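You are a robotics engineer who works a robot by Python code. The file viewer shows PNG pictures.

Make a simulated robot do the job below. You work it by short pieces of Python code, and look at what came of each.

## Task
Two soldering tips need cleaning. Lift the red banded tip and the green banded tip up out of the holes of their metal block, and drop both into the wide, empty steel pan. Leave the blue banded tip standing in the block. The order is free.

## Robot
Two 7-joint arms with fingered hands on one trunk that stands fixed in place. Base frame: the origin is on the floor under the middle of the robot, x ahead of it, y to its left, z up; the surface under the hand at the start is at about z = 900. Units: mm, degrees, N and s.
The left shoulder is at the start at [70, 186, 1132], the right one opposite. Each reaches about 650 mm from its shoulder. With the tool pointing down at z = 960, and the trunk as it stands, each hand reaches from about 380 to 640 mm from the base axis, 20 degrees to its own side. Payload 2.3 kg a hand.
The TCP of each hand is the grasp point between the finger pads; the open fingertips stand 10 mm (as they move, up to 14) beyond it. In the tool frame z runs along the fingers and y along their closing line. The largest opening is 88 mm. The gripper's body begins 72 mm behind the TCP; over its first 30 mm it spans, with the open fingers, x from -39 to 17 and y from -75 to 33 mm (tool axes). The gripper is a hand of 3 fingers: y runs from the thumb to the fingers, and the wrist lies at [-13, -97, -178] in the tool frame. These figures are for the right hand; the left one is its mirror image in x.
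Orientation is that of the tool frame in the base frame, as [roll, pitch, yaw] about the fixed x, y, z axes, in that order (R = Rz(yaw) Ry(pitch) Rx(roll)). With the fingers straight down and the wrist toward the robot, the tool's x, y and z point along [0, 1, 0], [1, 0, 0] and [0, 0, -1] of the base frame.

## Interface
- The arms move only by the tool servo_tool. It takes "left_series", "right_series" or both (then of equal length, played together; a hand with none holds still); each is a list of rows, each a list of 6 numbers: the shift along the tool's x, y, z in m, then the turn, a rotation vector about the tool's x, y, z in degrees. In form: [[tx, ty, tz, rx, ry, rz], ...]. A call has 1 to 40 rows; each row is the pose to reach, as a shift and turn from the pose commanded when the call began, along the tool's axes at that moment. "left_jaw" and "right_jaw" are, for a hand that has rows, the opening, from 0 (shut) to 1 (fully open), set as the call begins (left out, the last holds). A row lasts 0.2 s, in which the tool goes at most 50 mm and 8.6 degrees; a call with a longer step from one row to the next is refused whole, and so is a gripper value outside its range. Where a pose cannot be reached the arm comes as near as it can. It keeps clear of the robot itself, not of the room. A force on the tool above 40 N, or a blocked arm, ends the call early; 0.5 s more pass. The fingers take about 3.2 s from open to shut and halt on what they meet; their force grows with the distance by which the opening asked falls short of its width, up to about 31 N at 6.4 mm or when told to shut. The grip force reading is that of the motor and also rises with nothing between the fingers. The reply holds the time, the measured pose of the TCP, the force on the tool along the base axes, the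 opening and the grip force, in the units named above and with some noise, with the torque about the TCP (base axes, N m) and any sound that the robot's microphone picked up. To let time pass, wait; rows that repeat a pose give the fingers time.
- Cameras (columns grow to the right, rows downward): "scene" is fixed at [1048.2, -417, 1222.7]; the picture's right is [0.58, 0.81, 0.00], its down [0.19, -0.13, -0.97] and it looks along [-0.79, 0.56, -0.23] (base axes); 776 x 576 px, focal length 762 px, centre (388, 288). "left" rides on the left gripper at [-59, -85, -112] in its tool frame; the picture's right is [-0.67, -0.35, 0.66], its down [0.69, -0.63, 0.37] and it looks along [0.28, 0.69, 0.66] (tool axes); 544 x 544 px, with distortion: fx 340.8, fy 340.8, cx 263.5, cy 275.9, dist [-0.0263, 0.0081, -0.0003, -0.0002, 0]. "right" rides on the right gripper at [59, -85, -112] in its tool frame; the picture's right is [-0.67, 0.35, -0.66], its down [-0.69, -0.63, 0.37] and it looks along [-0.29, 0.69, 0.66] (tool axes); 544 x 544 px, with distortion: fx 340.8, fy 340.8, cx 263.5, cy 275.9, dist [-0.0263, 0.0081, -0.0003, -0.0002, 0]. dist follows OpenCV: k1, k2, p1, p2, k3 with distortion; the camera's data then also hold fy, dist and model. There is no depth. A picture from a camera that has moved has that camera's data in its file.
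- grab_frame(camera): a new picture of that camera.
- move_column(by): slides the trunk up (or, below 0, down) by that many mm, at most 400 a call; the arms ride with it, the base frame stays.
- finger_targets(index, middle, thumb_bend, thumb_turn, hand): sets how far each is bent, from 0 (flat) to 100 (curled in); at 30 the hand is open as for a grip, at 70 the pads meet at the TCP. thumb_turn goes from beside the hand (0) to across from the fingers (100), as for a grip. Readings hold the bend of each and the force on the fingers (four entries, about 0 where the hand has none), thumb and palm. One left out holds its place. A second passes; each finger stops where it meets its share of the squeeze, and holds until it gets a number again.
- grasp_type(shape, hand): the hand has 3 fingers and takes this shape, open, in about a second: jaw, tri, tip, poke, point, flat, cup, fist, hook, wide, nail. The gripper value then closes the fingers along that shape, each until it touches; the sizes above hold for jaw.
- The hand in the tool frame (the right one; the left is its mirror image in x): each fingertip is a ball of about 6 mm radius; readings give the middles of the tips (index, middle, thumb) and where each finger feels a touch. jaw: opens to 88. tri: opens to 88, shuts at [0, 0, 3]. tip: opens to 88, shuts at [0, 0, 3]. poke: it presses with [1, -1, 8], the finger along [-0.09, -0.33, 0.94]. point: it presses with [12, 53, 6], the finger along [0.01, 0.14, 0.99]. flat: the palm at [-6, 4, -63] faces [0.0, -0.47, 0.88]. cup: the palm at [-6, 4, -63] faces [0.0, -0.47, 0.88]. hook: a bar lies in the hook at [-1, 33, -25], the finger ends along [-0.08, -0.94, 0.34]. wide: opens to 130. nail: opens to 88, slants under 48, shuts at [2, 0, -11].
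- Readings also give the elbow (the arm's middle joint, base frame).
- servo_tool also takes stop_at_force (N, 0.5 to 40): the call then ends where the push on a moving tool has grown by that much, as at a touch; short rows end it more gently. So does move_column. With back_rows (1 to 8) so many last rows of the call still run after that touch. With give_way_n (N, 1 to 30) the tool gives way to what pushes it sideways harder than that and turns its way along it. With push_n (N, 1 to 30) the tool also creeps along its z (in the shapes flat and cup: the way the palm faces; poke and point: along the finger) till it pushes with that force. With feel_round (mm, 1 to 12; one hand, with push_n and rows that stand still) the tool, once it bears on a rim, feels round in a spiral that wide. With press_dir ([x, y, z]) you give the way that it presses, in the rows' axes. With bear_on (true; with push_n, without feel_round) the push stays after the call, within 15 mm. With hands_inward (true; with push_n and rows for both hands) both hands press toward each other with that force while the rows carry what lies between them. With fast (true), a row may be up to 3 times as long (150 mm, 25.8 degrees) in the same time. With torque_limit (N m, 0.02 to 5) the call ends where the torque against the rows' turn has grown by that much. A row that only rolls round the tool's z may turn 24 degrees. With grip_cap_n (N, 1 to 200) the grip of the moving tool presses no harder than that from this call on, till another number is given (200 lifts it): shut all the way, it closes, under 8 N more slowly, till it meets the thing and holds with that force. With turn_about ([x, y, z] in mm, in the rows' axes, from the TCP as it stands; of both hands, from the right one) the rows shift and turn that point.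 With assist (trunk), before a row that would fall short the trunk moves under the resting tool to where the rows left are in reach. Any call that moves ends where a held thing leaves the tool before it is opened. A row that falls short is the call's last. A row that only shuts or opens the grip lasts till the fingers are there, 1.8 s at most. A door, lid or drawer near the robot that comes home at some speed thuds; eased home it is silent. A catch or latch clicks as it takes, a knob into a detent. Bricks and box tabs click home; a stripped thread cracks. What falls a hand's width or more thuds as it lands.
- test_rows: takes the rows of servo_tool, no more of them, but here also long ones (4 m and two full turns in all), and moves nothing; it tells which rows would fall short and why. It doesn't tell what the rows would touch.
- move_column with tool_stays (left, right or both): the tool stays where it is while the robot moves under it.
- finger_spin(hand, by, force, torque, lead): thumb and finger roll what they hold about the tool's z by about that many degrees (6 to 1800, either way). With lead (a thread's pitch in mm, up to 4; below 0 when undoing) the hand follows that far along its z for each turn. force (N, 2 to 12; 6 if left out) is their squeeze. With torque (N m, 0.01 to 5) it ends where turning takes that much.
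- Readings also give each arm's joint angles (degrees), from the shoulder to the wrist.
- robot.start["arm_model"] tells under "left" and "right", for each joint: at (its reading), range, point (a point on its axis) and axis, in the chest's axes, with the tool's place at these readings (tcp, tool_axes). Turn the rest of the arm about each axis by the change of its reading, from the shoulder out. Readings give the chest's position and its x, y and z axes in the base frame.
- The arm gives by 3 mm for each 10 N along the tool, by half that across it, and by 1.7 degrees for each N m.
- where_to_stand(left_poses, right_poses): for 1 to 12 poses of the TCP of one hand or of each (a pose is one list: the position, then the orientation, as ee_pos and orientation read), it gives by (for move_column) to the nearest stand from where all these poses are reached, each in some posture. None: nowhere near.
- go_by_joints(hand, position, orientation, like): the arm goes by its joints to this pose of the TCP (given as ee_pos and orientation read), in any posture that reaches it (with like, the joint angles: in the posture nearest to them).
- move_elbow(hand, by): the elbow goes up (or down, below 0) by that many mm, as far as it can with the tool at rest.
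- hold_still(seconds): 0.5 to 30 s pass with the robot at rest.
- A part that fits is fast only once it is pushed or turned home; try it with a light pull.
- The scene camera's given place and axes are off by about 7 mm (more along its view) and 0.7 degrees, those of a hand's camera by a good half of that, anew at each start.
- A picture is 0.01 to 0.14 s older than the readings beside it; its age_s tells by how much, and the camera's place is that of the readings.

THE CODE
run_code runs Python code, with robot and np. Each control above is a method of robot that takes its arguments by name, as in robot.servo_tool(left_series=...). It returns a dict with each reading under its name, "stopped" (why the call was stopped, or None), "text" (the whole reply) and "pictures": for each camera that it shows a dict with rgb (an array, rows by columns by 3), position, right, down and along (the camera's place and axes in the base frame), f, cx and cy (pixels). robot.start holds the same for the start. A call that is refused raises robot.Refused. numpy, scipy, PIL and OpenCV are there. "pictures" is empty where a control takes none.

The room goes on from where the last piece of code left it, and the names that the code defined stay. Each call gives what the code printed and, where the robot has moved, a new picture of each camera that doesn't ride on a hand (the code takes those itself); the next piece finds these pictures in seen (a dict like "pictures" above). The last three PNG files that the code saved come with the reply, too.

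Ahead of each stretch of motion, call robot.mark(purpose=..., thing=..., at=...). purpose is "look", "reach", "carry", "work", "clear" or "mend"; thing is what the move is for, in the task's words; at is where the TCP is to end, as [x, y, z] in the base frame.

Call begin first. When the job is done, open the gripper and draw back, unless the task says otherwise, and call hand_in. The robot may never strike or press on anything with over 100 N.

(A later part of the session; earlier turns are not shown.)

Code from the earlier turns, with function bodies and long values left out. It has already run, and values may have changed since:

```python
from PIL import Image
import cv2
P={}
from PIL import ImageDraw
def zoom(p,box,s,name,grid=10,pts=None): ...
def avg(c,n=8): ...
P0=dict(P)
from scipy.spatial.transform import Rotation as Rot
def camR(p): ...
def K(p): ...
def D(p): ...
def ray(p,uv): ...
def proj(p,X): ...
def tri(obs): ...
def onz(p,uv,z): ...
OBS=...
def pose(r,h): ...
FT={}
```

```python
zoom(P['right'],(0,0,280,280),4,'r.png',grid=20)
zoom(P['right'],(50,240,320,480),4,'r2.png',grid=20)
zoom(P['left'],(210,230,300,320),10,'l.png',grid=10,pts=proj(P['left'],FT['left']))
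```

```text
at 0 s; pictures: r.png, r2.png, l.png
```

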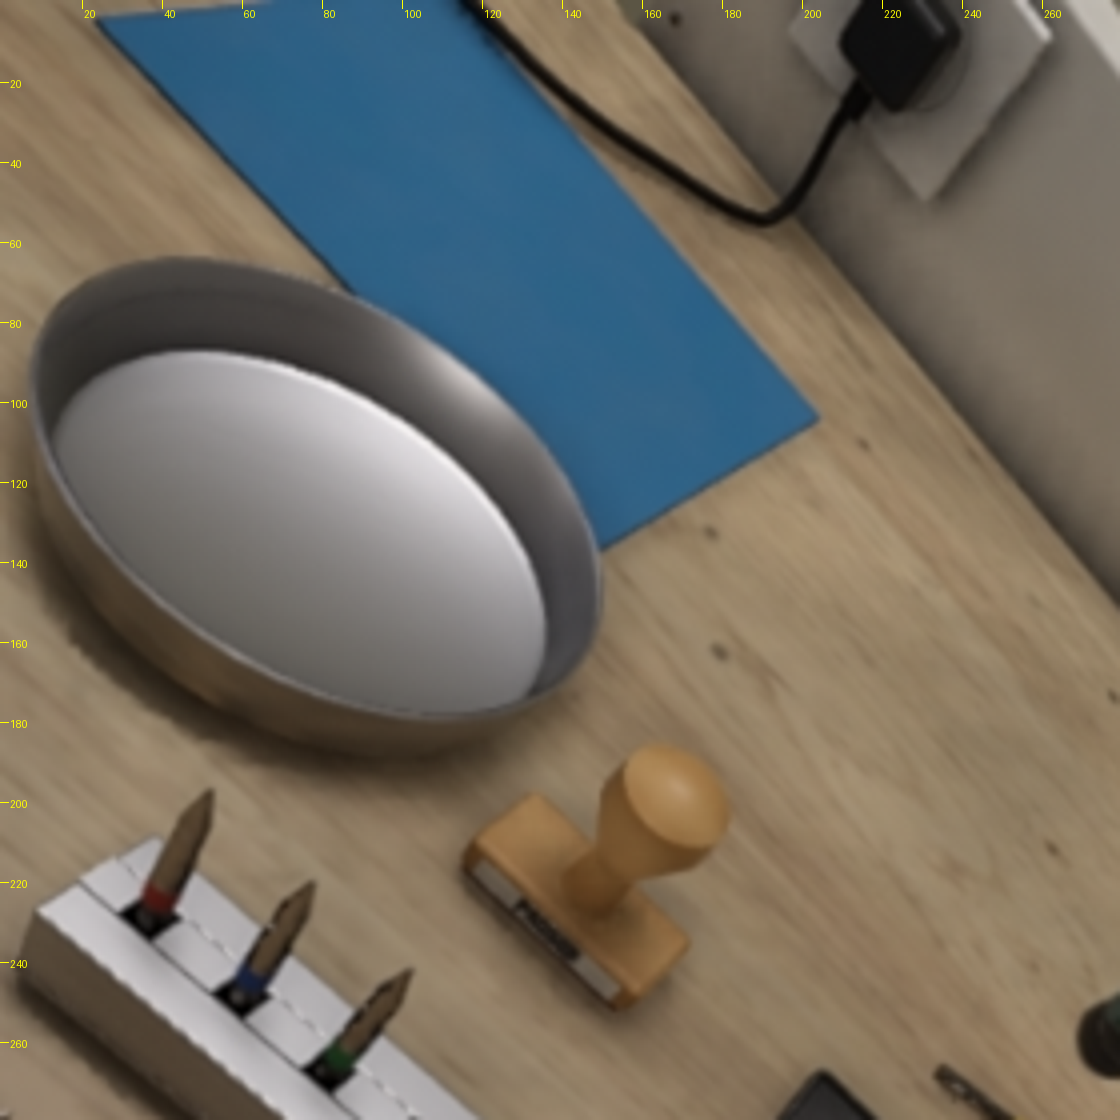

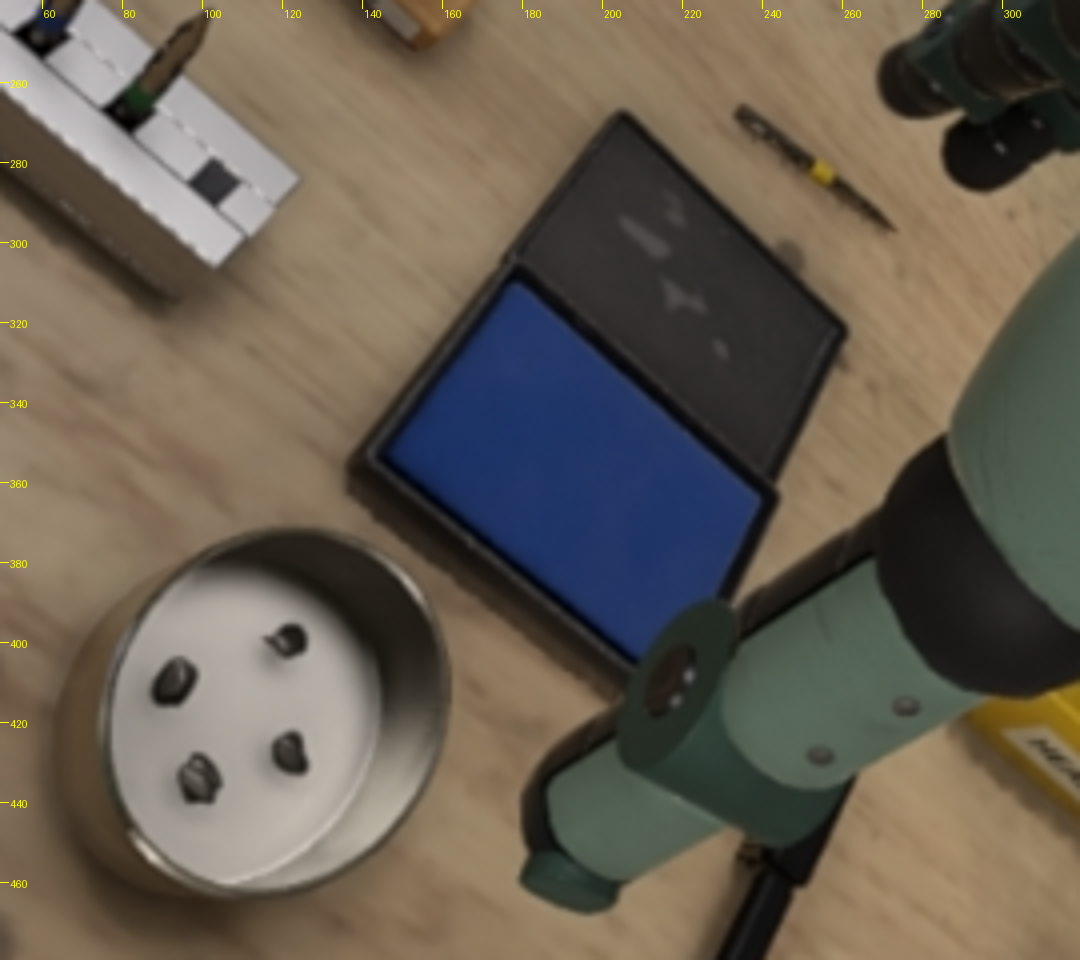

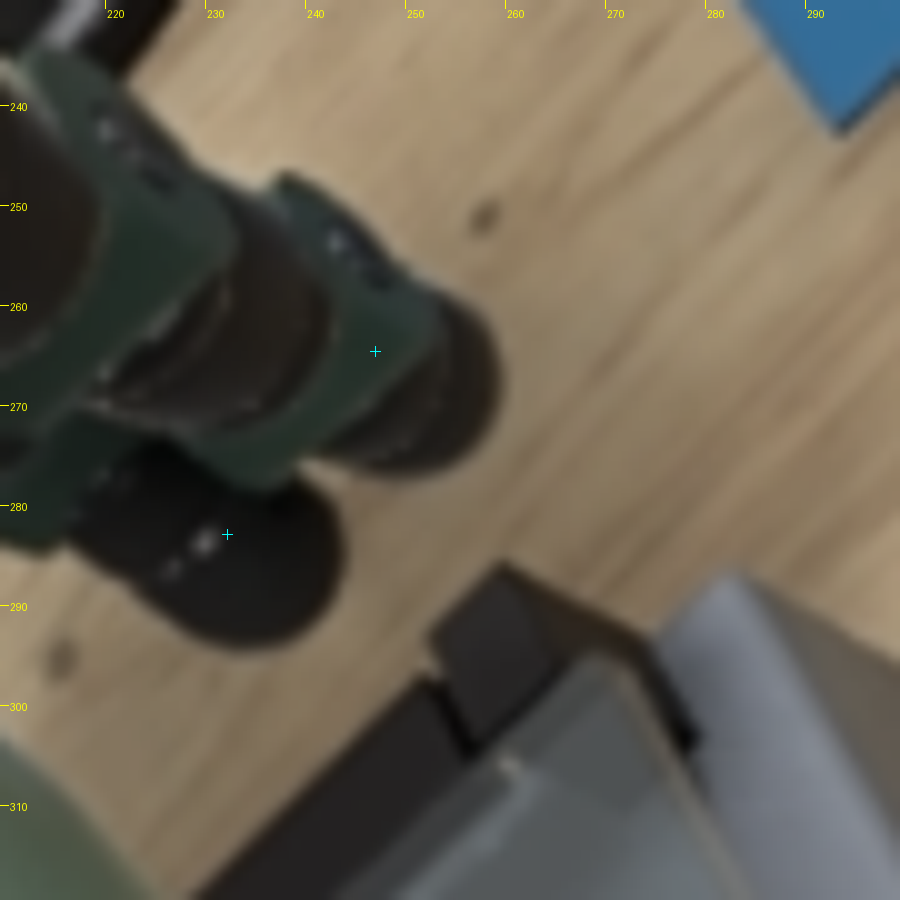

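```python
from scipy.optimize import least_squares
OBS.update({
'mat1':{'scene':(734.8,446.3),'left':(293.3,242.8),'right':(23.5,4.3)},
'mat2':{'left':(335.5,110.8),'right':(204.3,104.2)},
'kA':{'scene':(553.8,545.5),'right':(179.3,162.5),'left':(413.2,115.5)},
'kB':{'scene':(635,557.8),'right':(177.3,132.8),'left':(377.2,125.2)},
'kC':{'scene':(439.8,519.5),'left':(480.7,105.2)},
'kD':{'scene':(455.3,344.8),'left':(489.8,484.2)},
'ink1':{'scene':(244.5,445),'right':(145.5,353.8)},
'ink2':{'scene':(276.2,472),'right':(178.2,309.3)},
'ink3':{'scene':(157.5,508.2),'right':(240,363.8)},
'spot':{'scene':(218,531.5),'right':(229.8,326.8)},
'kE':{'scene':(248,416),'right':(41,405.5)},
'bat1':{'scene':(565.8,330.5),'left':(337.8,367.8)},
'bat2':{'scene':(615.5,346.3),'left':(308.8,320.5)},
})
VIEWS={c:(c,P0[c]) for c in P0}
KN=[('scene',FT['right'][0],(251.7,202),1),('scene',FT['right'][1],(236.3,204),1),('scene',FT['right'][2],(200.2,189.2),1),
('scene',FT['left'][0],(524.5,151),1),('scene',FT['left'][1],(534,151.5),1),('scene',FT['left'][2],(466.3,144.8),1),
('right',FT['right'][0],(278.2,259.5),1.2),('right',FT['right'][1],(294.8,277.5),1.2),('right',FT['right'][2],(196,445),3),
('left',FT['left'][0],(250,267.8),1.2),('left',FT['left'][1],(234.3,284.7),1.2)]
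CI={'scene':0,'left':1,'right':2}
def corr(p,x):
    R=camR(p); q=dict(p); q['position']=np.array(p['position'])+R.T@x[:3]
    R2=Rot.from_rotvec(x[3:],degrees=True).as_matrix()@R
    q['right'],q['down'],q['along']=R2; return q
def BA(verbose=True):
    global CX,PT
    names=list(OBS); X0=np.array([tri([(VIEWS[v][1],uv) for v,uv in OBS[k].items()])[0] for k in names])
    def res(x):
        cx=x[:18].reshape(3,6); X=dict(zip(names,x[18:].reshape(-1,3)))
        V={v:corr(p,cx[CI[c]]) for v,(c,p) in VIEWS.items()}
        r=[cx[0]/[6,6,10,.7,.7,.7],cx[1]/[3,3,4,.4,.4,.4],cx[2]/[3,3,4,.4,.4,.4]]
        for k in names:
            for v,uv in OBS[k].items(): r.append((proj(V[v],X[k])[0]-uv)/.7)
        for v,Y,uv,s in KN: r.append((proj(V[v],Y)[0]-uv)/s)
        for grp in [['kA','kB','kC','kD','kE'],['hole0','ghole','bhole','rhole','c_near_r','c_far_r','c_far_l','c_near_l']]:
            z=np.array([X[k][2] for k in grp]); r.append((z-z.mean())/.3)
        return np.concatenate(r)
    s=least_squares(res,np.r_[np.zeros(18),X0.ravel()],loss='soft_l1',f_scale=2)
    CX=s.x[:18].reshape(3,6); PT=dict(zip(names,s.x[18:].reshape(-1,3)))
    sd=np.sqrt(np.diag(np.linalg.inv(s.jac.T@s.jac)))[18:].reshape(-1,3)
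    print(np.array2string(CX,precision=2),s.cost)
    V={v:corr(p,CX[CI[c]]) for v,(c,p) in VIEWS.items()}
    if verbose:
      for k,d in zip(names,sd): print(k,PT[k],d,{v:list(np.round(proj(V[v],PT[k])[0]-uv,1).tolist()) for v,uv in OBS[k].items()})
      for v,Y,uv,s_ in KN: print(v,proj(V[v],Y)[0]-uv)
    return V
V=BA()
```

```text
[[ 1.19 12.2  -5.97  0.95  0.23  0.14]
 [-1.8  -2.03 -5.86  0.13 -0.26  0.51]
 [-0.23  2.   -0.26  0.14 -0.14  0.25]] 11.77785592714986
gtop [500.9 -72.2 984.5] [1.  0.7 0.8] {'scene': [0.1, -0.0], 'right': [0.0, 0.1]}
btop [500.7 -48.1 984.6] [1.  0.8 0.9] {'scene': [0.2, -0.1], 'right': [0.0, 0.2]}
rtop [501.  -24.  984.4] [0.9 0.8 0.8] {'scene': [0.4, -0.1], 'right': [-0.1, 0.3], 'left': [0.0, -0.2]}
hole0 [500.7 -95.8 930.7] [1.1 0.8 0.8] {'scene': [-0.0, 0.3], 'right': [-0.1, 0.0]}
ghole [500.7 -71.8 930.6] [1.1 0.8 0.8] {'scene': [-0.0, -0.1], 'right': [0.0, -0.0]}
bhole [500.6 -47.8 930.6] [1.1 0.9 0.8] {'scene': [0.0, 0.0], 'right': [-0.0, 0.0]}
rhole [500.6 -23.8 930.7] [1.  0.9 0.8] {'scene': [0.1, 0.4], 'right': [-0.1, 0.1]}
c_near_r [ 484.8 -109.3  930.6] [1.1 0.8 0.8] {'scene': [0.1, -0.1], 'right': [0.1, 0.1]}
c_far_r [ 516.  -108.9  930.7] [1.1 0.8 0.8] {'scene': [-0.1, 0.2], 'right': [-0.1, -0.1]}
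c_far_l [516.4 -10.4 930.6] [1.1 0.9 0.9] {'right': [-0.3, 0.2], 'left': [-0.2, -0.4]}
c_near_l [485.9 -10.3 930.5] [1.  0.9 0.9] {'scene': [-0.6, -0.5], 'right': [0.1, -0.6]}
mat1 [720.7 198.7 904.2] [1.3 1.7 1.2] {'scene': [-0.1, 0.1], 'left': [-0.2, -0.1], 'right': [-0.1, -0.0]}
mat2 [879.4   0.6 903.6] [5.1 1.7 3.4] {'left': [0.3, 0.3], 'right': [0.4, -0.2]}
kA [732.3 -48.1 901.4] [1.5 1.3 1. ] {'scene': [0.1, -0.0], 'right': [0.2, 0.0], 'left': [0.2, 0.2]}
kB [774.9 -13.4 901.4] [1.6 1.4 1. ] {'scene': [-0.1, 0.1], 'right': [-0.0, -0.2], 'left': [-0.0, 0.0]}
kC [659.1 -92.8 901.4] [1.5 1.2 1. ] {'scene': [0.1, -0.0], 'left': [0.1, -0.1]}
kD [350.  182.9 901.4] [1.3 1.2 1. ] {'scene': [0.3, 0.2], 'left': [0.2, 0.0]}
ink1 [ 483.  -170.2  913.9] [1.2 0.9 1. ] {'scene': [0.1, -0.0], 'right': [0.1, 0.1]}
ink2 [ 544.5 -170.3  914.7] [1.4 0.9 1. ] {'scene': [0.6, -0.1], 'right': [0.3, 0.7]}
ink3 [ 544.9 -268.5  915.2] [1.5 1.  1.1] {'scene': [0.1, 0.0], 'right': [0.1, 0.1]}
spot [ 582.5 -237.8  904. ] [1.6 1.  1.1] {'scene': [-0.1, -0.0], 'right': [-0.1, -0.2]}
kE [ 400.6 -129.1  901.3] [1.2 0.9 1. ] {'scene': [-0.1, -0.2], 'right': [0.0, -0.1]}
bat1 [490.9 227.6 949.2] [1.1 1.2 1.1] {'scene': [0.0, -0.0], 'left': [0.0, 0.0]}
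bat2 [560.3 228.2 949. ] [1.1 1.3 1.1] {'scene': [-0.2, 0.1], 'left': [-0.3, -0.0]}
scene [-0.7  0.2]
scene [-0.1  0.1]
scene [-0.6 -0.5]
scene [ 0. -0.]
scene [-0.3  0.2]
scene [ 0.2 -0.1]
right [0.1 0.5]
right [-0.6 -0.9]
right [ 1.5 -2.2]
left [-0.7 -0. ]
left [0.4 0.6]
at 0 s; pictures: none, as the robot has not moved
```

```python
rimS=[(400+x/4-.5,280+y/4-.5) for x,y in [(231,590),(280,659),(400,716),(520,745),(630,752),(760,739),(860,697),(903,630),(850,556),(720,495),(500,467),(370,480),(270,523)]]
rimR=[(x/4-.5,y/4-.5) for x,y in [(31,385),(60,483),(150,598),(290,685),(450,716),(560,683),(601,580),(570,470),(460,357),(350,293),(190,257),(80,285)]]
def rr(x):
    return [np.linalg.norm(onz(V[c],uv,x[2])[:2]-x[:2])-x[3] for c,L in [('scene',rimS),('right',rimR)] for uv in L]
s=least_squares(rr,[620,20,935,70]); print('pan',s.x,np.abs(s.fun).max()); PAN=s.x
print('stamp knob',tri([(V['scene'],(408,404)),(V['right'],(168.5,198.5)),(V['left'],(501.5,83.5))]))
print('stamp top',tri([(V['scene'],(408,393)),(V['right'],(170,196))]))
a=onz(V['right'],(233.5,266.5),904.5);b=onz(V['right'],(273.5,297),904.5);print('yellow',a,b,np.linalg.norm(a-b))
for v in [353,362,380,391.5,400,408]:
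    o,d=ray(V['scene'],(349.5,v)); t=(np.array([500.8,-72])-o[:2])@d[:2]/(d[:2]@d[:2]); print(v,o+t*d,t/762)
print('tweezers',onz(V['scene'],(321,372),905),onz(V['scene'],(357,398),902))
print(robot.where_to_stand(right_poses=[[501,-72,965,180,0,90],[501,-24,965,180,0,90],[501,-24,1060,180,0,90],[PAN[0],PAN[1],1030,180,0,90],[PAN[0],PAN[1],970,180,0,90]])['text'])
```

```text
pan [633.9  37.9 932.   71.6] 2.206796145918517
stamp knob (array([599.8, -79.6, 971. ]), [array([-0.3,  0. ]), array([-0.,  0.]), array([-0.3,  0.1])])
stamp top (array([597.1, -78.5, 978.8]), [array([-1.1,  0.6]), array([-0.2, -1. ])])
yellow [ 660.6 -198.   904.5] [ 674.4 -275.   904.5] 78.18744399798454
353 [500.9 -71.9 984.4] 0.9109754167770759
362 [500.8 -72.  975.8] 0.9147541186520981
380 [500.7 -72.2 958.4] 0.9227580744153048
391.5 [500.6 -72.3 947.1] 0.9281861347383862
400 [500.6 -72.3 938.8] 0.9323570061645197
408 [500.5 -72.4 930.8] 0.9364065429948426
tweezers [344.2 -12.  905. ] [425.9 -16.1 902. ]
by: None
at 0 s; pictures: scene
```

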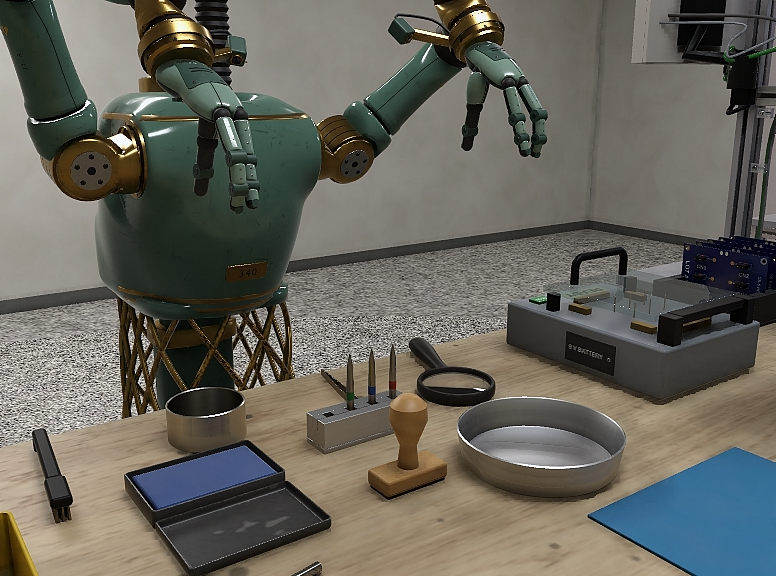

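```python
R0=np.array([[0,1,0],[1,0,0],[0,0,-1.]]).T
def ori(yaw=0,tilt=0):
    return Rot.from_euler('z',yaw,degrees=True).as_matrix()@Rot.from_euler('y',-tilt,degrees=True).as_matrix()@R0
CMD={h:pose(robot.start,h) for h in ['left','right']}
def rows(h,poses):
    t0,Rr=CMD[h]
    return [list(map(float,np.r_[Rr.T@(np.array(t)-t0)/1000,Rot.from_matrix(Rr.T@R).as_rotvec(degrees=True)])) for t,R in poses]
print(ori(0,30))
for h,yw in [('left',-15),('right',22)]:
  for tilt in [15,20,25,30,35]:
    d=np.array([np.cos(np.radians(yw)),np.sin(np.radians(yw))])
    c=PAN[:2]-10*d
    ps=[([501,-25,1010],ori()),([501,-25,968],ori()),([501,-25,1020],ori()),([c[0],c[1],1010],ori(yw,tilt)),([c[0],c[1],980],ori(yw,tilt)),([501,-73,1020],ori()),([501,-73,968],ori()),([501,-73,1065],ori()),([c[0],c[1],1030],ori(yw,tilt)),([c[0],c[1],980],ori(yw,tilt))]
    print(h,tilt,robot.test_rows(**{h+'_series':rows(h,ps)})['text'])
```

```text
[[ 0.   0.9  0.5]
 [ 1.   0.   0. ]
 [ 0.   0.5 -0.9]]
left 15 every row is in reach
left fingertips at the last pose, as now bent (base frame): [[668.0, 23.0, 991.0], [673.0, 36.0, 990.0], [577.0, 53.0, 966.0]]
left 20 every row is in reach
left fingertips at the last pose, as now bent (base frame): [[667.0, 23.0, 995.0], [672.0, 36.0, 994.0], [578.0, 52.0, 962.0]]
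left 25 every row is in reach
left fingertips at the last pose, as now bent (base frame): [[666.0, 24.0, 999.0], [670.0, 37.0, 999.0], [580.0, 52.0, 958.0]]
left 30 every row is in reach
left fingertips at the last pose, as now bent (base frame): [[664.0, 24.0, 1003.0], [669.0, 37.0, 1003.0], [582.0, 51.0, 954.0]]
left 35 every row is in reach
left fingertips at the last pose, as now bent (base frame): [[662.0, 25.0, 1007.0], [667.0, 38.0, 1006.0], [584.0, 51.0, 951.0]]
right 15 right hand would fall short: row 4, 5, 9, 10 (row 4: the arm is stretched; short by 19.0 mm and 4.0 degrees; no clear posture reaches the last pose from here; with assist the robot looks for a place from which the rows are in reach)
right fingertips at the last pose, as now bent (base frame): [[666.0, 56.0, 991.0], [672.0, 43.0, 990.0], [579.0, 15.0, 966.0]]
right 20 right hand would fall short: row 9 (row 9: the arm is stretched; short by 4.0 mm and 1.0 degrees; another posture of the arm reaches the last pose; with assist the robot looks for a place from which the rows are in reach)
right fingertips at the last pose, as now bent (base frame): [[664.0, 56.0, 995.0], [671.0, 43.0, 994.0], [580.0, 16.0, 962.0]]
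right 25 every row is in reach
right fingertips at the last pose, as now bent (base frame): [[663.0, 55.0, 999.0], [670.0, 43.0, 998.0], [581.0, 17.0, 958.0]]
right 30 every row is in reach
right fingertips at the last pose, as now bent (base frame): [[661.0, 54.0, 1003.0], [668.0, 42.0, 1002.0], [583.0, 17.0, 954.0]]
right 35 every row is in reach
right fingertips at the last pose, as now bent (base frame): [[659.0, 54.0, 1006.0], [666.0, 41.0, 1006.0], [586.0, 18.0, 950.0]]
at 0 s; pictures: scene
```

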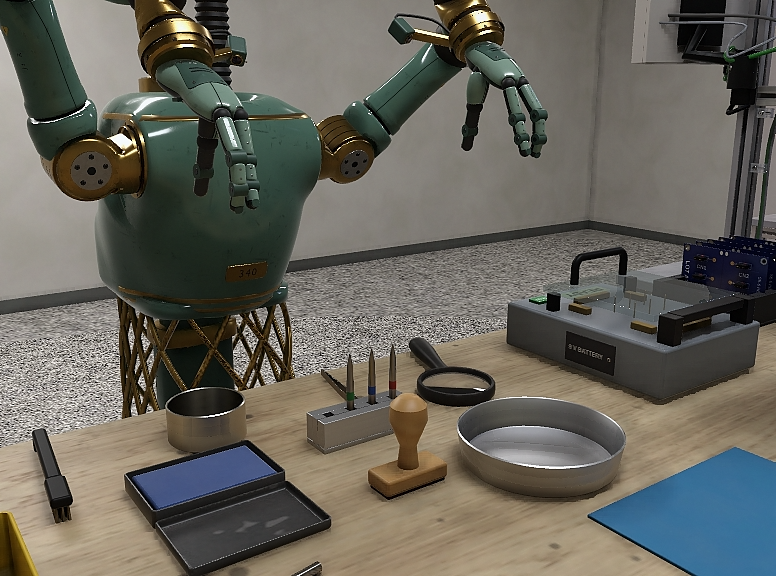

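```python
from scipy.spatial.transform import Slerp
from math import comb
def ease(n):
    u=np.arange(1,n+1)/n; return u*u*(3-2*u)
def bez(cp,s):
    cp=np.array(cp,float);n=len(cp)-1
    return sum(comb(n,i)*((1-s)**(n-i)*s**i)[:,None]*cp[i] for i in range(n+1))
def go(h,poses,jaw=None,**kw):
    a={h+'_series':rows(h,poses)}
    if jaw is not None: a[h+'_jaw']=jaw
    r=robot.servo_tool(**a,**kw)
    CMD[h]=(np.array(poses[-1][0],float),poses[-1][1]) if not r['stopped'] else pose(r,h)
    print('\n'.join(l for l in r['text'].split('\n') if not l.startswith('left_')))
    return r
hov=[500.8,-70,1003]
robot.mark(purpose='reach',thing='green banded tip',at=[500.8,-70,968])
pts=bez([CMD['right'][0],[480,-95,1100],[500.8,-70,1050],hov],ease(10))
r=go('right',[(p,ori()) for p in pts],jaw=0.36)
H1={c:avg(c,4) for c in ['scene','right']}
t,R=pose(r,'right'); ft=np.array(r['right_fingertips'])@R.T+t
show=[PT[k] for k in ['gtop','btop','rtop','hole0','ghole','bhole','rhole','c_near_r','c_far_r','c_far_l','c_near_l']]+list(ft)
zoom(H1['scene'],(290,280,430,440),7,'s.png',pts=proj(corr(H1['scene'],CX[0]),show))
zoom(H1['right'],(60,230,330,500),4,'r.png',grid=20,pts=proj(corr(H1['right'],CX[2]),show))
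```

```text
t: 3.0
right_ee_pos: [498.8, -71.0, 1003.1]
right_orientation: [-179.8, 0.1, 90.0]
right_wrist_force: [-0.6, -0.1, 0.5]
right_moment: [0.01, 0.0, 0.0]
right_grip_width: 32.4
right_grasp_force: 0.2
right_shape: jaw
right_bend: [56.0, 56.0, 54.0, 100.0]
right_finger forces: [0.0, 0.1, 0.0, 0.0, 0.0, 0.0]
right_fingertips: [[5.3, 21.2, 2.6], [-8.6, 22.0, 3.0], [-0.5, -22.8, 2.3]]
right_joint angles: [141.1, -6.5, 18.1, 89.2, -47.5, -22.0, 56.1]
right_elbow: [228.3, -155.3, 1291.3]
right joints allow a turn about the tool's z of: [20.0, -80.0]
trunk travel left (down, up): [-690.0, 150.0]
chest position: [5.7, 1.2, 1131.6]
chest axes: [[1.0, 0.0, -0.0049], [0.0, 1.0, -0.0015], [0.0049, 0.0015, 1.0]]
at 3 s; pictures: scene, s.png, r.png
```

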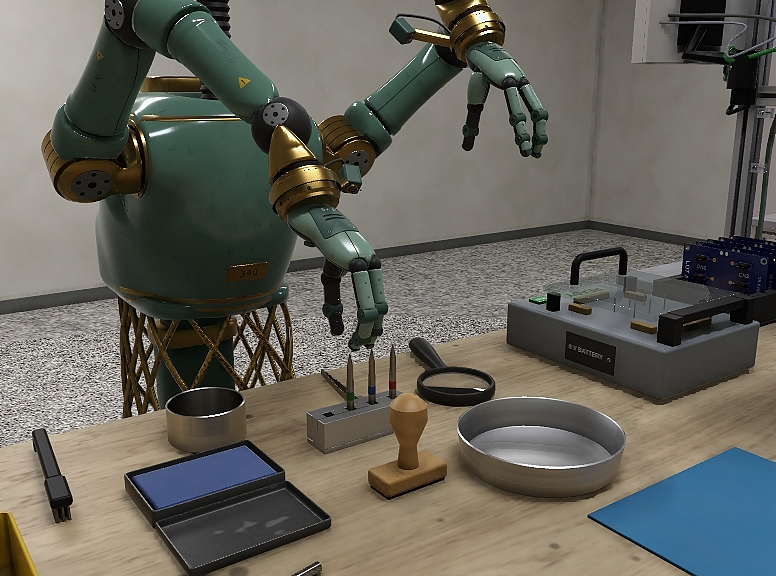

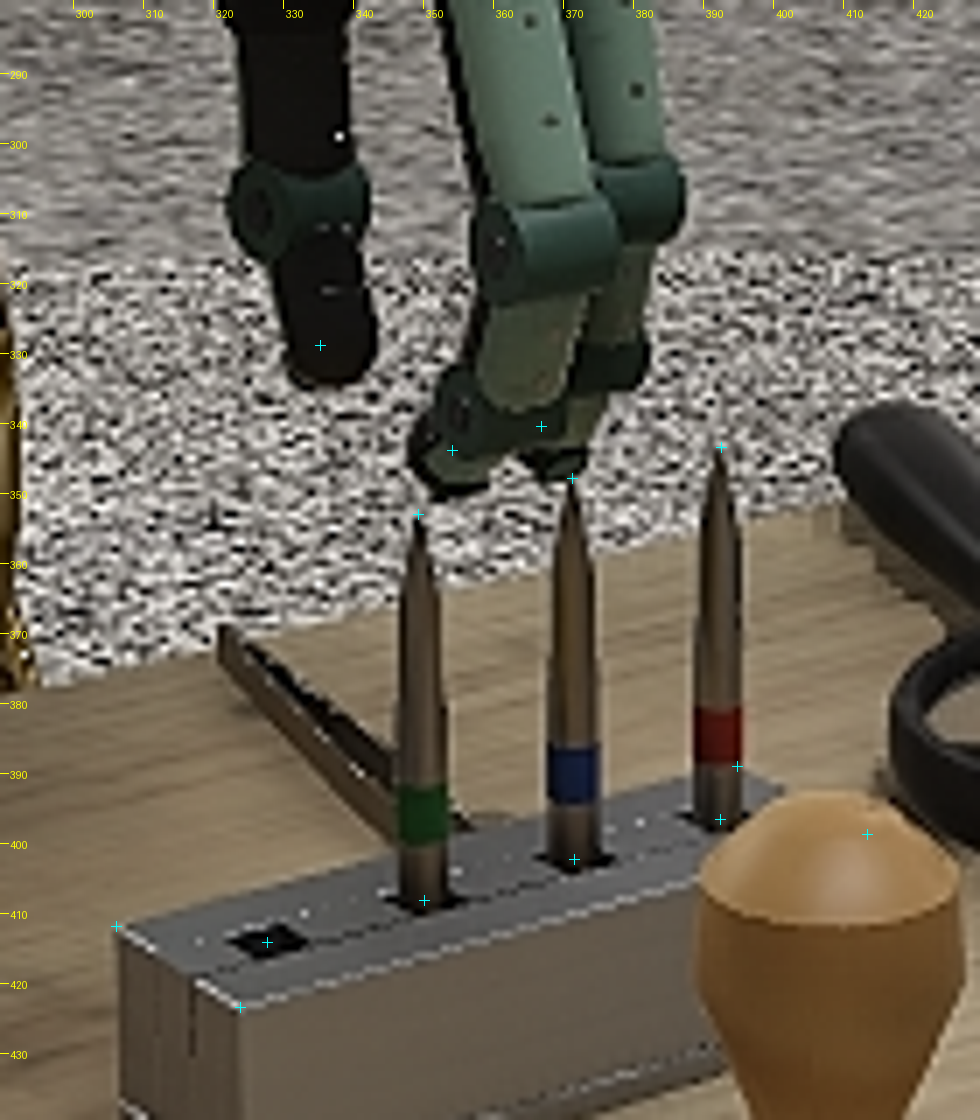

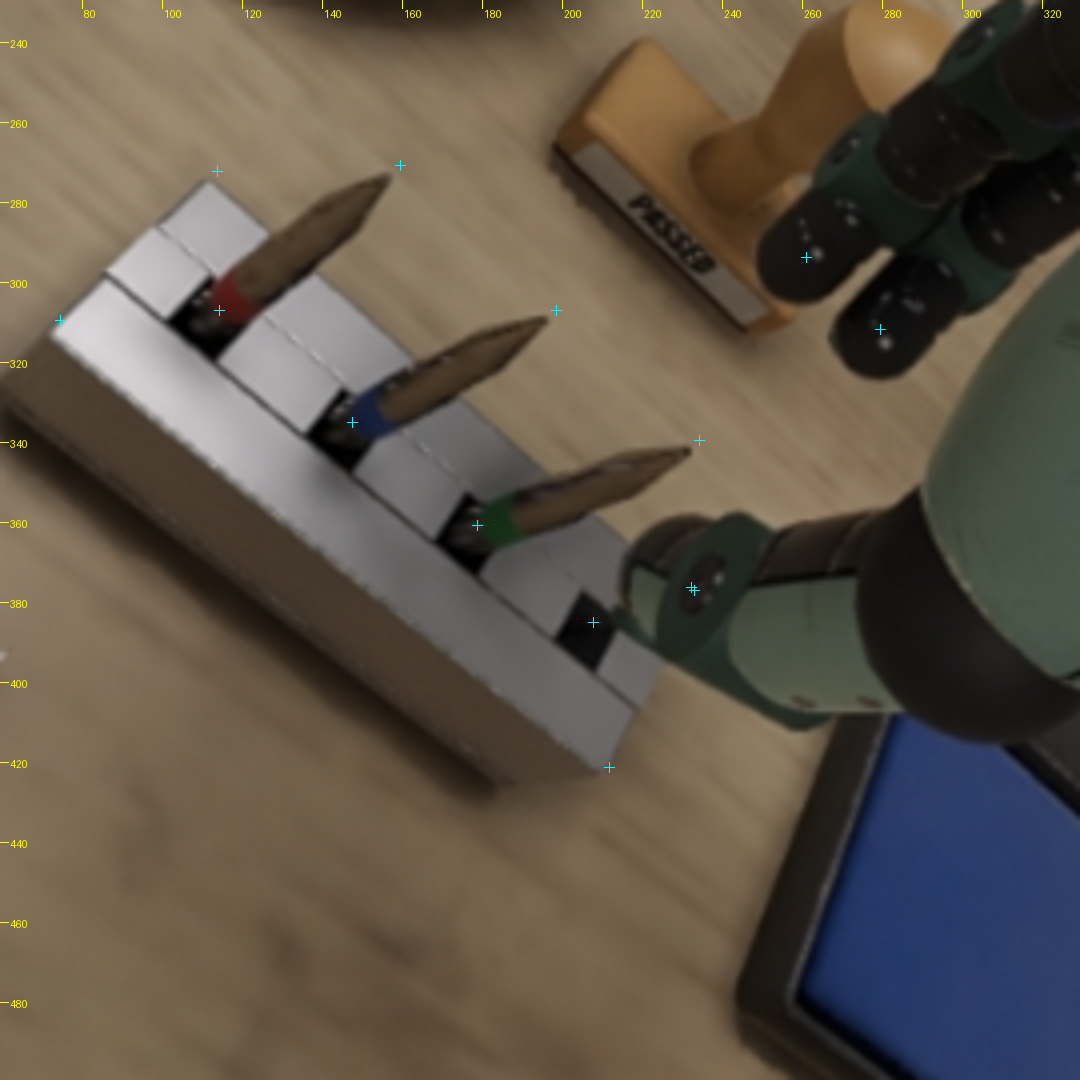

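```python
def meas(h='right',n=5):
    rs=[robot.grab_frame(camera='scene') for i in range(n)]
    if h+'_ee_pos' not in rs[0]: return None
    return np.array([x[h+'_ee_pos'] for x in rs])
print(meas(), H1['right']['position'], t+R@np.array([59,-85,-112.]), P0['right']['position'], CMD['left'])
VIEWS['r1']=('right',H1['right'])
z=lambda x,y:(60+x/4-.5,230+y/4-.5)
for k,xy in {'gtop':(690,450),'btop':(547,319),'rtop':(389,176),'hole0':(586,630),'c_near_r':(602,774),'c_far_l':(209,179),'c_near_l':(50,331),'ghole':(470,533),'bhole':(344,431),'rhole':(210,319)}.items(): OBS[k]['r1']=z(*xy)
KN+= [('r1',ft[0],z(803,257),1.2),('r1',ft[1],z(879,333),1.2),('scene',ft[2],(290+331/7-.5,280+343/7-.5),1)]
V=BA(False)
for k in ['gtop','ghole','btop','bhole','rtop','rhole']: print(k,PT[k],R.T@(PT[k]-t),proj(V['r1'],PT[k])[0]-OBS[k]['r1'])
for v,Y,uv,s_ in KN: print(v,proj(V[v],Y)[0]-uv)
```

```text
None [ 412.9  -11.3 1114.6] [ 414.2  -11.8 1115.3] [ 342.6  -97.4 1239.1] (array([ 419.7,  175.4, 1155.1]), array([[ 0.,  1.,  0.],
       [ 1., -0., -0.],
       [ 0.,  0., -1.]]))
[[-0.09 12.47 -4.49  0.93  0.18  0.04]
 [-2.21 -2.75 -6.49  0.39 -0.41  0.34]
 [ 0.96  0.88 -0.8   0.43  0.21  0.44]] 17.856315219226087
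gtop [499.6 -71.9 984.3] [-0.9  0.8 18.8] [ 0.1 -0.1]
ghole [499.  -71.6 930.3] [-0.5  0.5 72.8] [-0.  -0.1]
btop [499.4 -47.9 984.4] [23.2  0.7 18.7] [ 0. -0.]
bhole [498.7 -47.6 930.3] [23.5  0.2 72.8] [ 0.1 -0.2]
rtop [499.5 -23.8 984.1] [47.2  0.8 18.9] [ 0.2 -0.1]
rhole [498.7 -23.5 930.3] [47.6  0.2 72.7] [ 0.2 -0.2]
scene [-0.4  0.2]
scene [0.2 0.1]
scene [-0.6 -0.4]
scene [ 0.5 -0.5]
scene [ 0.1 -0.3]
scene [ 0.4 -0.4]
right [-0.  1.]
right [-0.8 -0.5]
right [ 0.1 -2.3]
left [-0.8 -0.3]
left [0.4 0.3]
r1 [0.3 0.7]
r1 [-0.1 -0.5]
scene [-0.9  0.5]
at 3 s; pictures: none, as the robot has not moved
```

```python
np.set_printoptions(precision=2,suppress=True)
ts,Rs=pose(robot.start,'right')
camT=Rs.T@(P0['right']['position']-ts); camRt=camR(P0['right'])@Rs
print(camT,camRt)
def toolfromcam(p):
    Rr=camR(p).T@camRt; return p['position']-Rr@camT,Rr
for i in range(3):
    p=robot.grab_frame(camera='right')['pictures']['right']; a,b=toolfromcam(p); print(p['position'],a,Rot.from_matrix(b).as_euler('xyz',degrees=True), b.T@(PT['gtop']-a), b.T@(PT['ghole']-a))
print(toolfromcam(H1['right'])[0])
```

```text
[  58.1   -84.99 -111.65] [[-0.67  0.35 -0.65]
 [-0.68 -0.63  0.37]
 [-0.29  0.69  0.66]]
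[ 412.9  -11.3 1114.6] [ 497.63  -69.61 1002.86] [-179.82    0.17   90.08] [-2.26  1.98 18.58] [-1.78  1.59 72.58]
[ 412.9  -11.3 1114.6] [ 497.63  -69.61 1002.86] [-179.82    0.17   90.08] [-2.26  1.98 18.58] [-1.78  1.59 72.58]
[ 412.9  -11.3 1114.6] [ 497.63  -69.61 1002.86] [-179.82    0.17   90.08] [-2.26  1.98 18.58] [-1.78  1.59 72.58]
[ 497.63  -69.61 1002.86]
at 3 s; pictures: none, as the robot has not moved
```

```python
g=[500.8,-69.8,967]
pts=bez([CMD['right'][0],g],ease(4))
r=go('right',[(p,ori()) for p in pts],jaw=0.24)
if not r['stopped'] and max(r['right_finger forces'])<1:
    r=go('right',[(g,ori())]*2,jaw=0,grip_cap_n=10)
def look(r,sb=(290,280,430,440),rb=(60,200,360,500)):
    H={c:avg(c,3) for c in ['scene','right']}
    t,R=pose(r,'right'); ft=np.array(r['right_fingertips'])@R.T+t
    zoom(H['scene'],sb,max(2,1000//(sb[2]-sb[0])),'s.png',grid=20,pts=proj(corr(H['scene'],CX[0]),ft))
    zoom(H['right'],rb,max(2,1000//(rb[2]-rb[0])),'r.png',grid=20,pts=proj(corr(H['right'],CX[2]),ft))
    return H
H2=look(r)
```

```text
t: 4.3
right_ee_pos: [499.6, -69.4, 967.6]
right_orientation: [-179.8, 0.0, 90.0]
right_wrist_force: [-0.1, -0.5, 0.1]
right_moment: [0.01, 0.0, -0.04]
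right_grip_width: 18.5
right_grasp_force: 0.1
right_shape: jaw
right_bend: [61.0, 61.0, 62.0, 100.0]
right_finger forces: [0.0, 0.0, 0.1, 0.0, 0.1, 0.1]
right_fingertips: [[5.3, 16.2, 2.8], [-9.3, 16.4, 2.6], [0.2, -16.9, 2.6]]
right_joint angles: [136.9, -11.9, 12.5, 90.3, -48.0, -13.9, 61.0]
right_elbow: [238.0, -136.1, 1278.9]
right joints allow a turn about the tool's z of: [10.0, -80.0]
trunk travel left (down, up): [-690.0, 150.0]
chest position: [5.8, 1.2, 1131.6]
chest axes: [[1.0, 0.0, -0.005], [0.0, 1.0, -0.0015], [0.005, 0.0015, 1.0]]
t: 5.6
right_ee_pos: [499.3, -69.5, 967.7]
right_orientation: [-179.8, 0.1, 90.0]
right_wrist_force: [-1.2, -0.1, -0.2]
right_mean force: [-0.04, -0.01, -0.11]
right_moment: [0.0, 0.01, 0.01]
right_grip_width: 0.0
right_grasp_force: 9.8
right_shape: jaw
right_bend: [71.0, 71.0, 73.0, 100.0]
right_finger forces: [0.2, 2.6, 0.0, 0.0, 0.0, 0.0]
right_fingertips: [[4.1, 2.6, 2.1], [-9.7, 2.8, 1.6], [-2.4, -0.9, 0.5]]
right_touch: [-, [-4.7, 6.2, -0.1], -]
right_joint angles: [136.9, -11.8, 12.5, 90.3, -48.0, -14.0, 60.9]
right_elbow: [238.0, -136.1, 1278.9]
right joints allow a turn about the tool's z of: [10.0, -80.0]
trunk travel left (down, up): [-690.0, 150.0]
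chest position: [5.5, 1.3, 1131.6]
chest axes: [[1.0, 0.0, -0.0047], [0.0, 1.0, -0.0016], [0.0047, 0.0016, 1.0]]
at 6 s; pictures: scene, s.png, r.png
```

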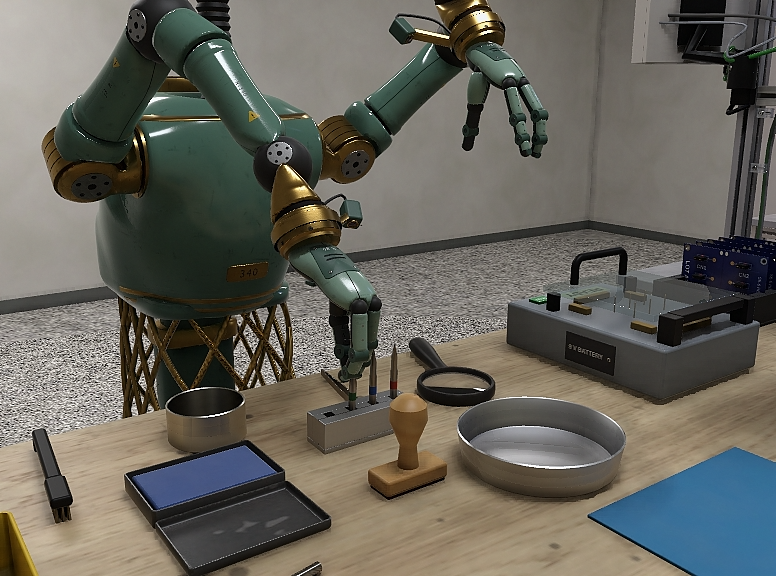

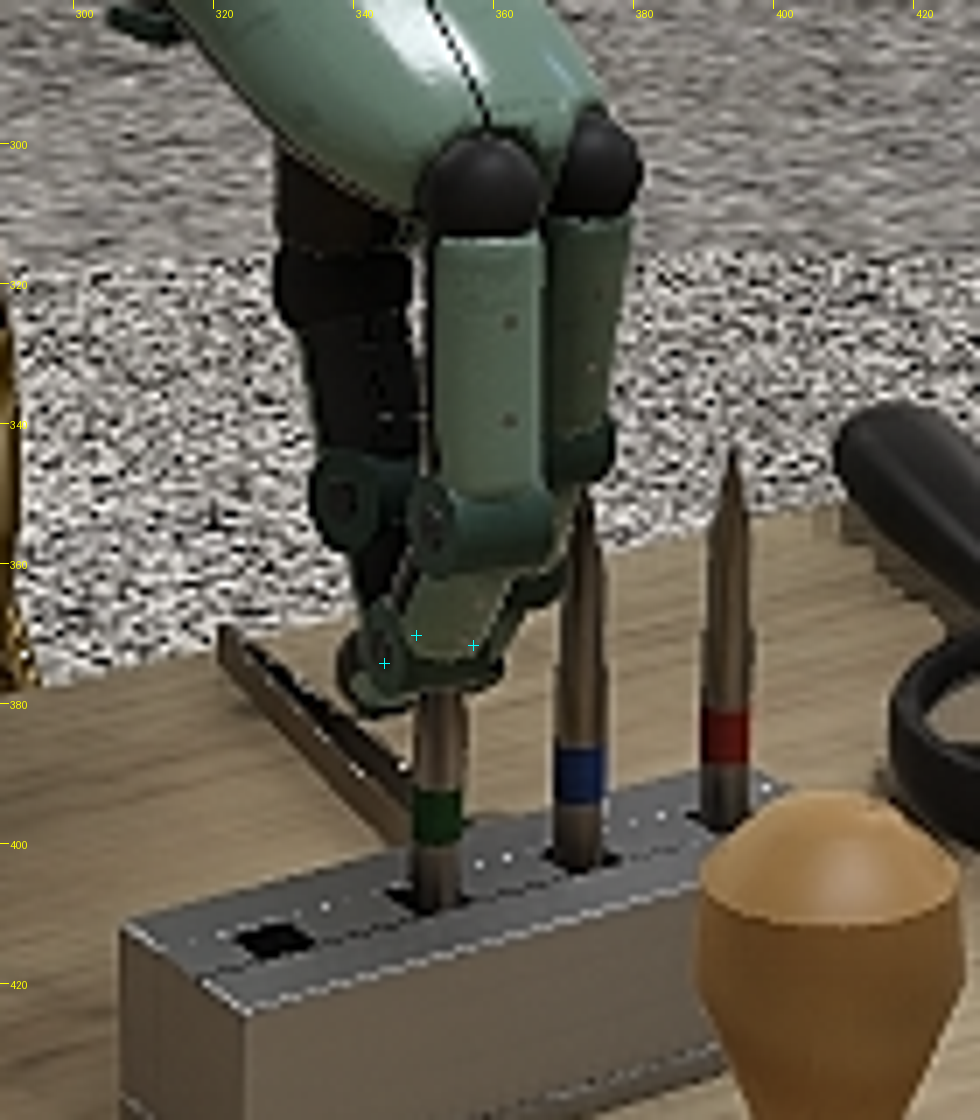

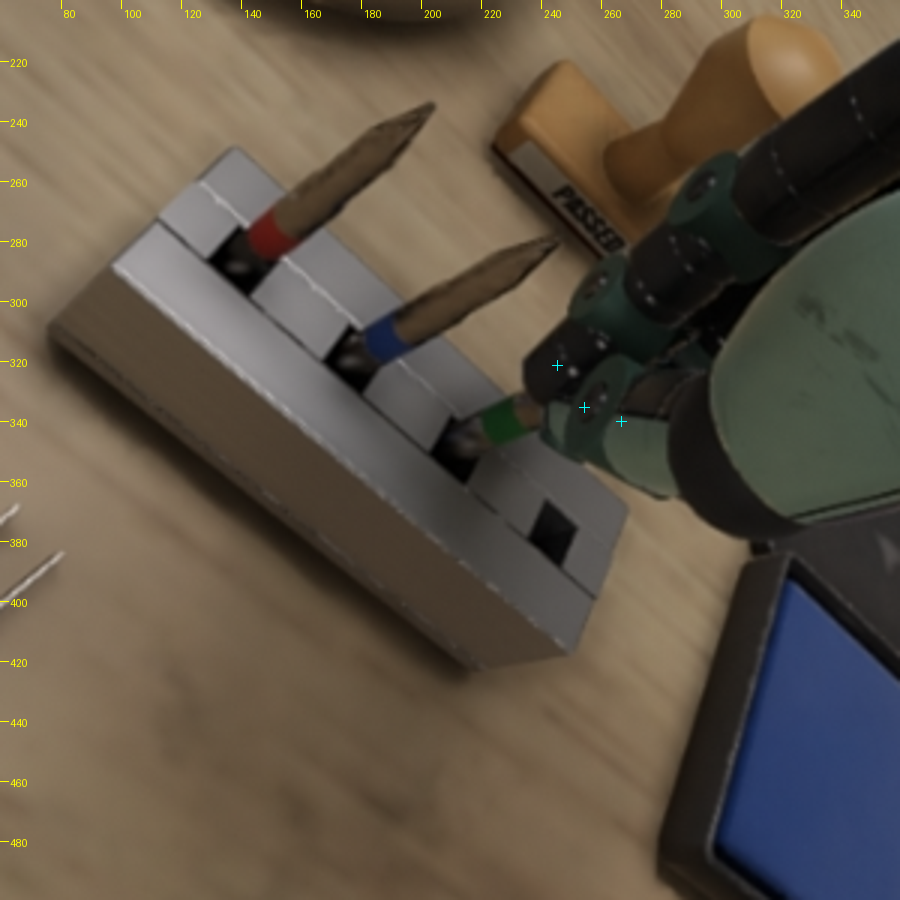

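```python
def pr(r): print('\n'.join(l for l in r['text'].split('\n') if l.startswith(('right_','t:','stop','sound')) and 'elbow' not in l))
r=robot.hold_still(seconds=0.5); pr(r)
H2={c:avg(c,8) for c in ['scene','right','left']}
zoom(H2['scene'],(295,335,425,465),8,'s.png')
zoom(H2['right'],(180,270,310,400),8,'r.png')
zoom(H2['left'],(430,60,544,240),6,'l.png')
```

```text
t: 6.1
right_ee_pos: [499.2, -69.6, 968.0]
right_orientation: [-179.9, 0.1, 90.0]
right_wrist_force: [-1.2, 0.6, 0.3]
right_mean force: [-0.71, 0.16, -0.11]
right_moment: [0.0, -0.01, 0.04]
right_grip_width: 0.0
right_grasp_force: 6.6
right_shape: jaw
right_bend: [71.0, 71.0, 70.0, 100.0]
right_finger forces: [0.3, 0.1, 0.1, 0.1, 0.1, 0.1]
right_fingertips: [[6.1, 2.3, 2.2], [-9.4, 3.1, 3.1], [-0.9, -1.2, 1.2]]
right_touch: [[1.7, 8.7, -8.2], -, -]
right_joint angles: [136.8, -11.8, 12.5, 90.2, -48.0, -14.0, 60.9]
at 6 s; pictures: scene, s.png, r.png, l.png
```

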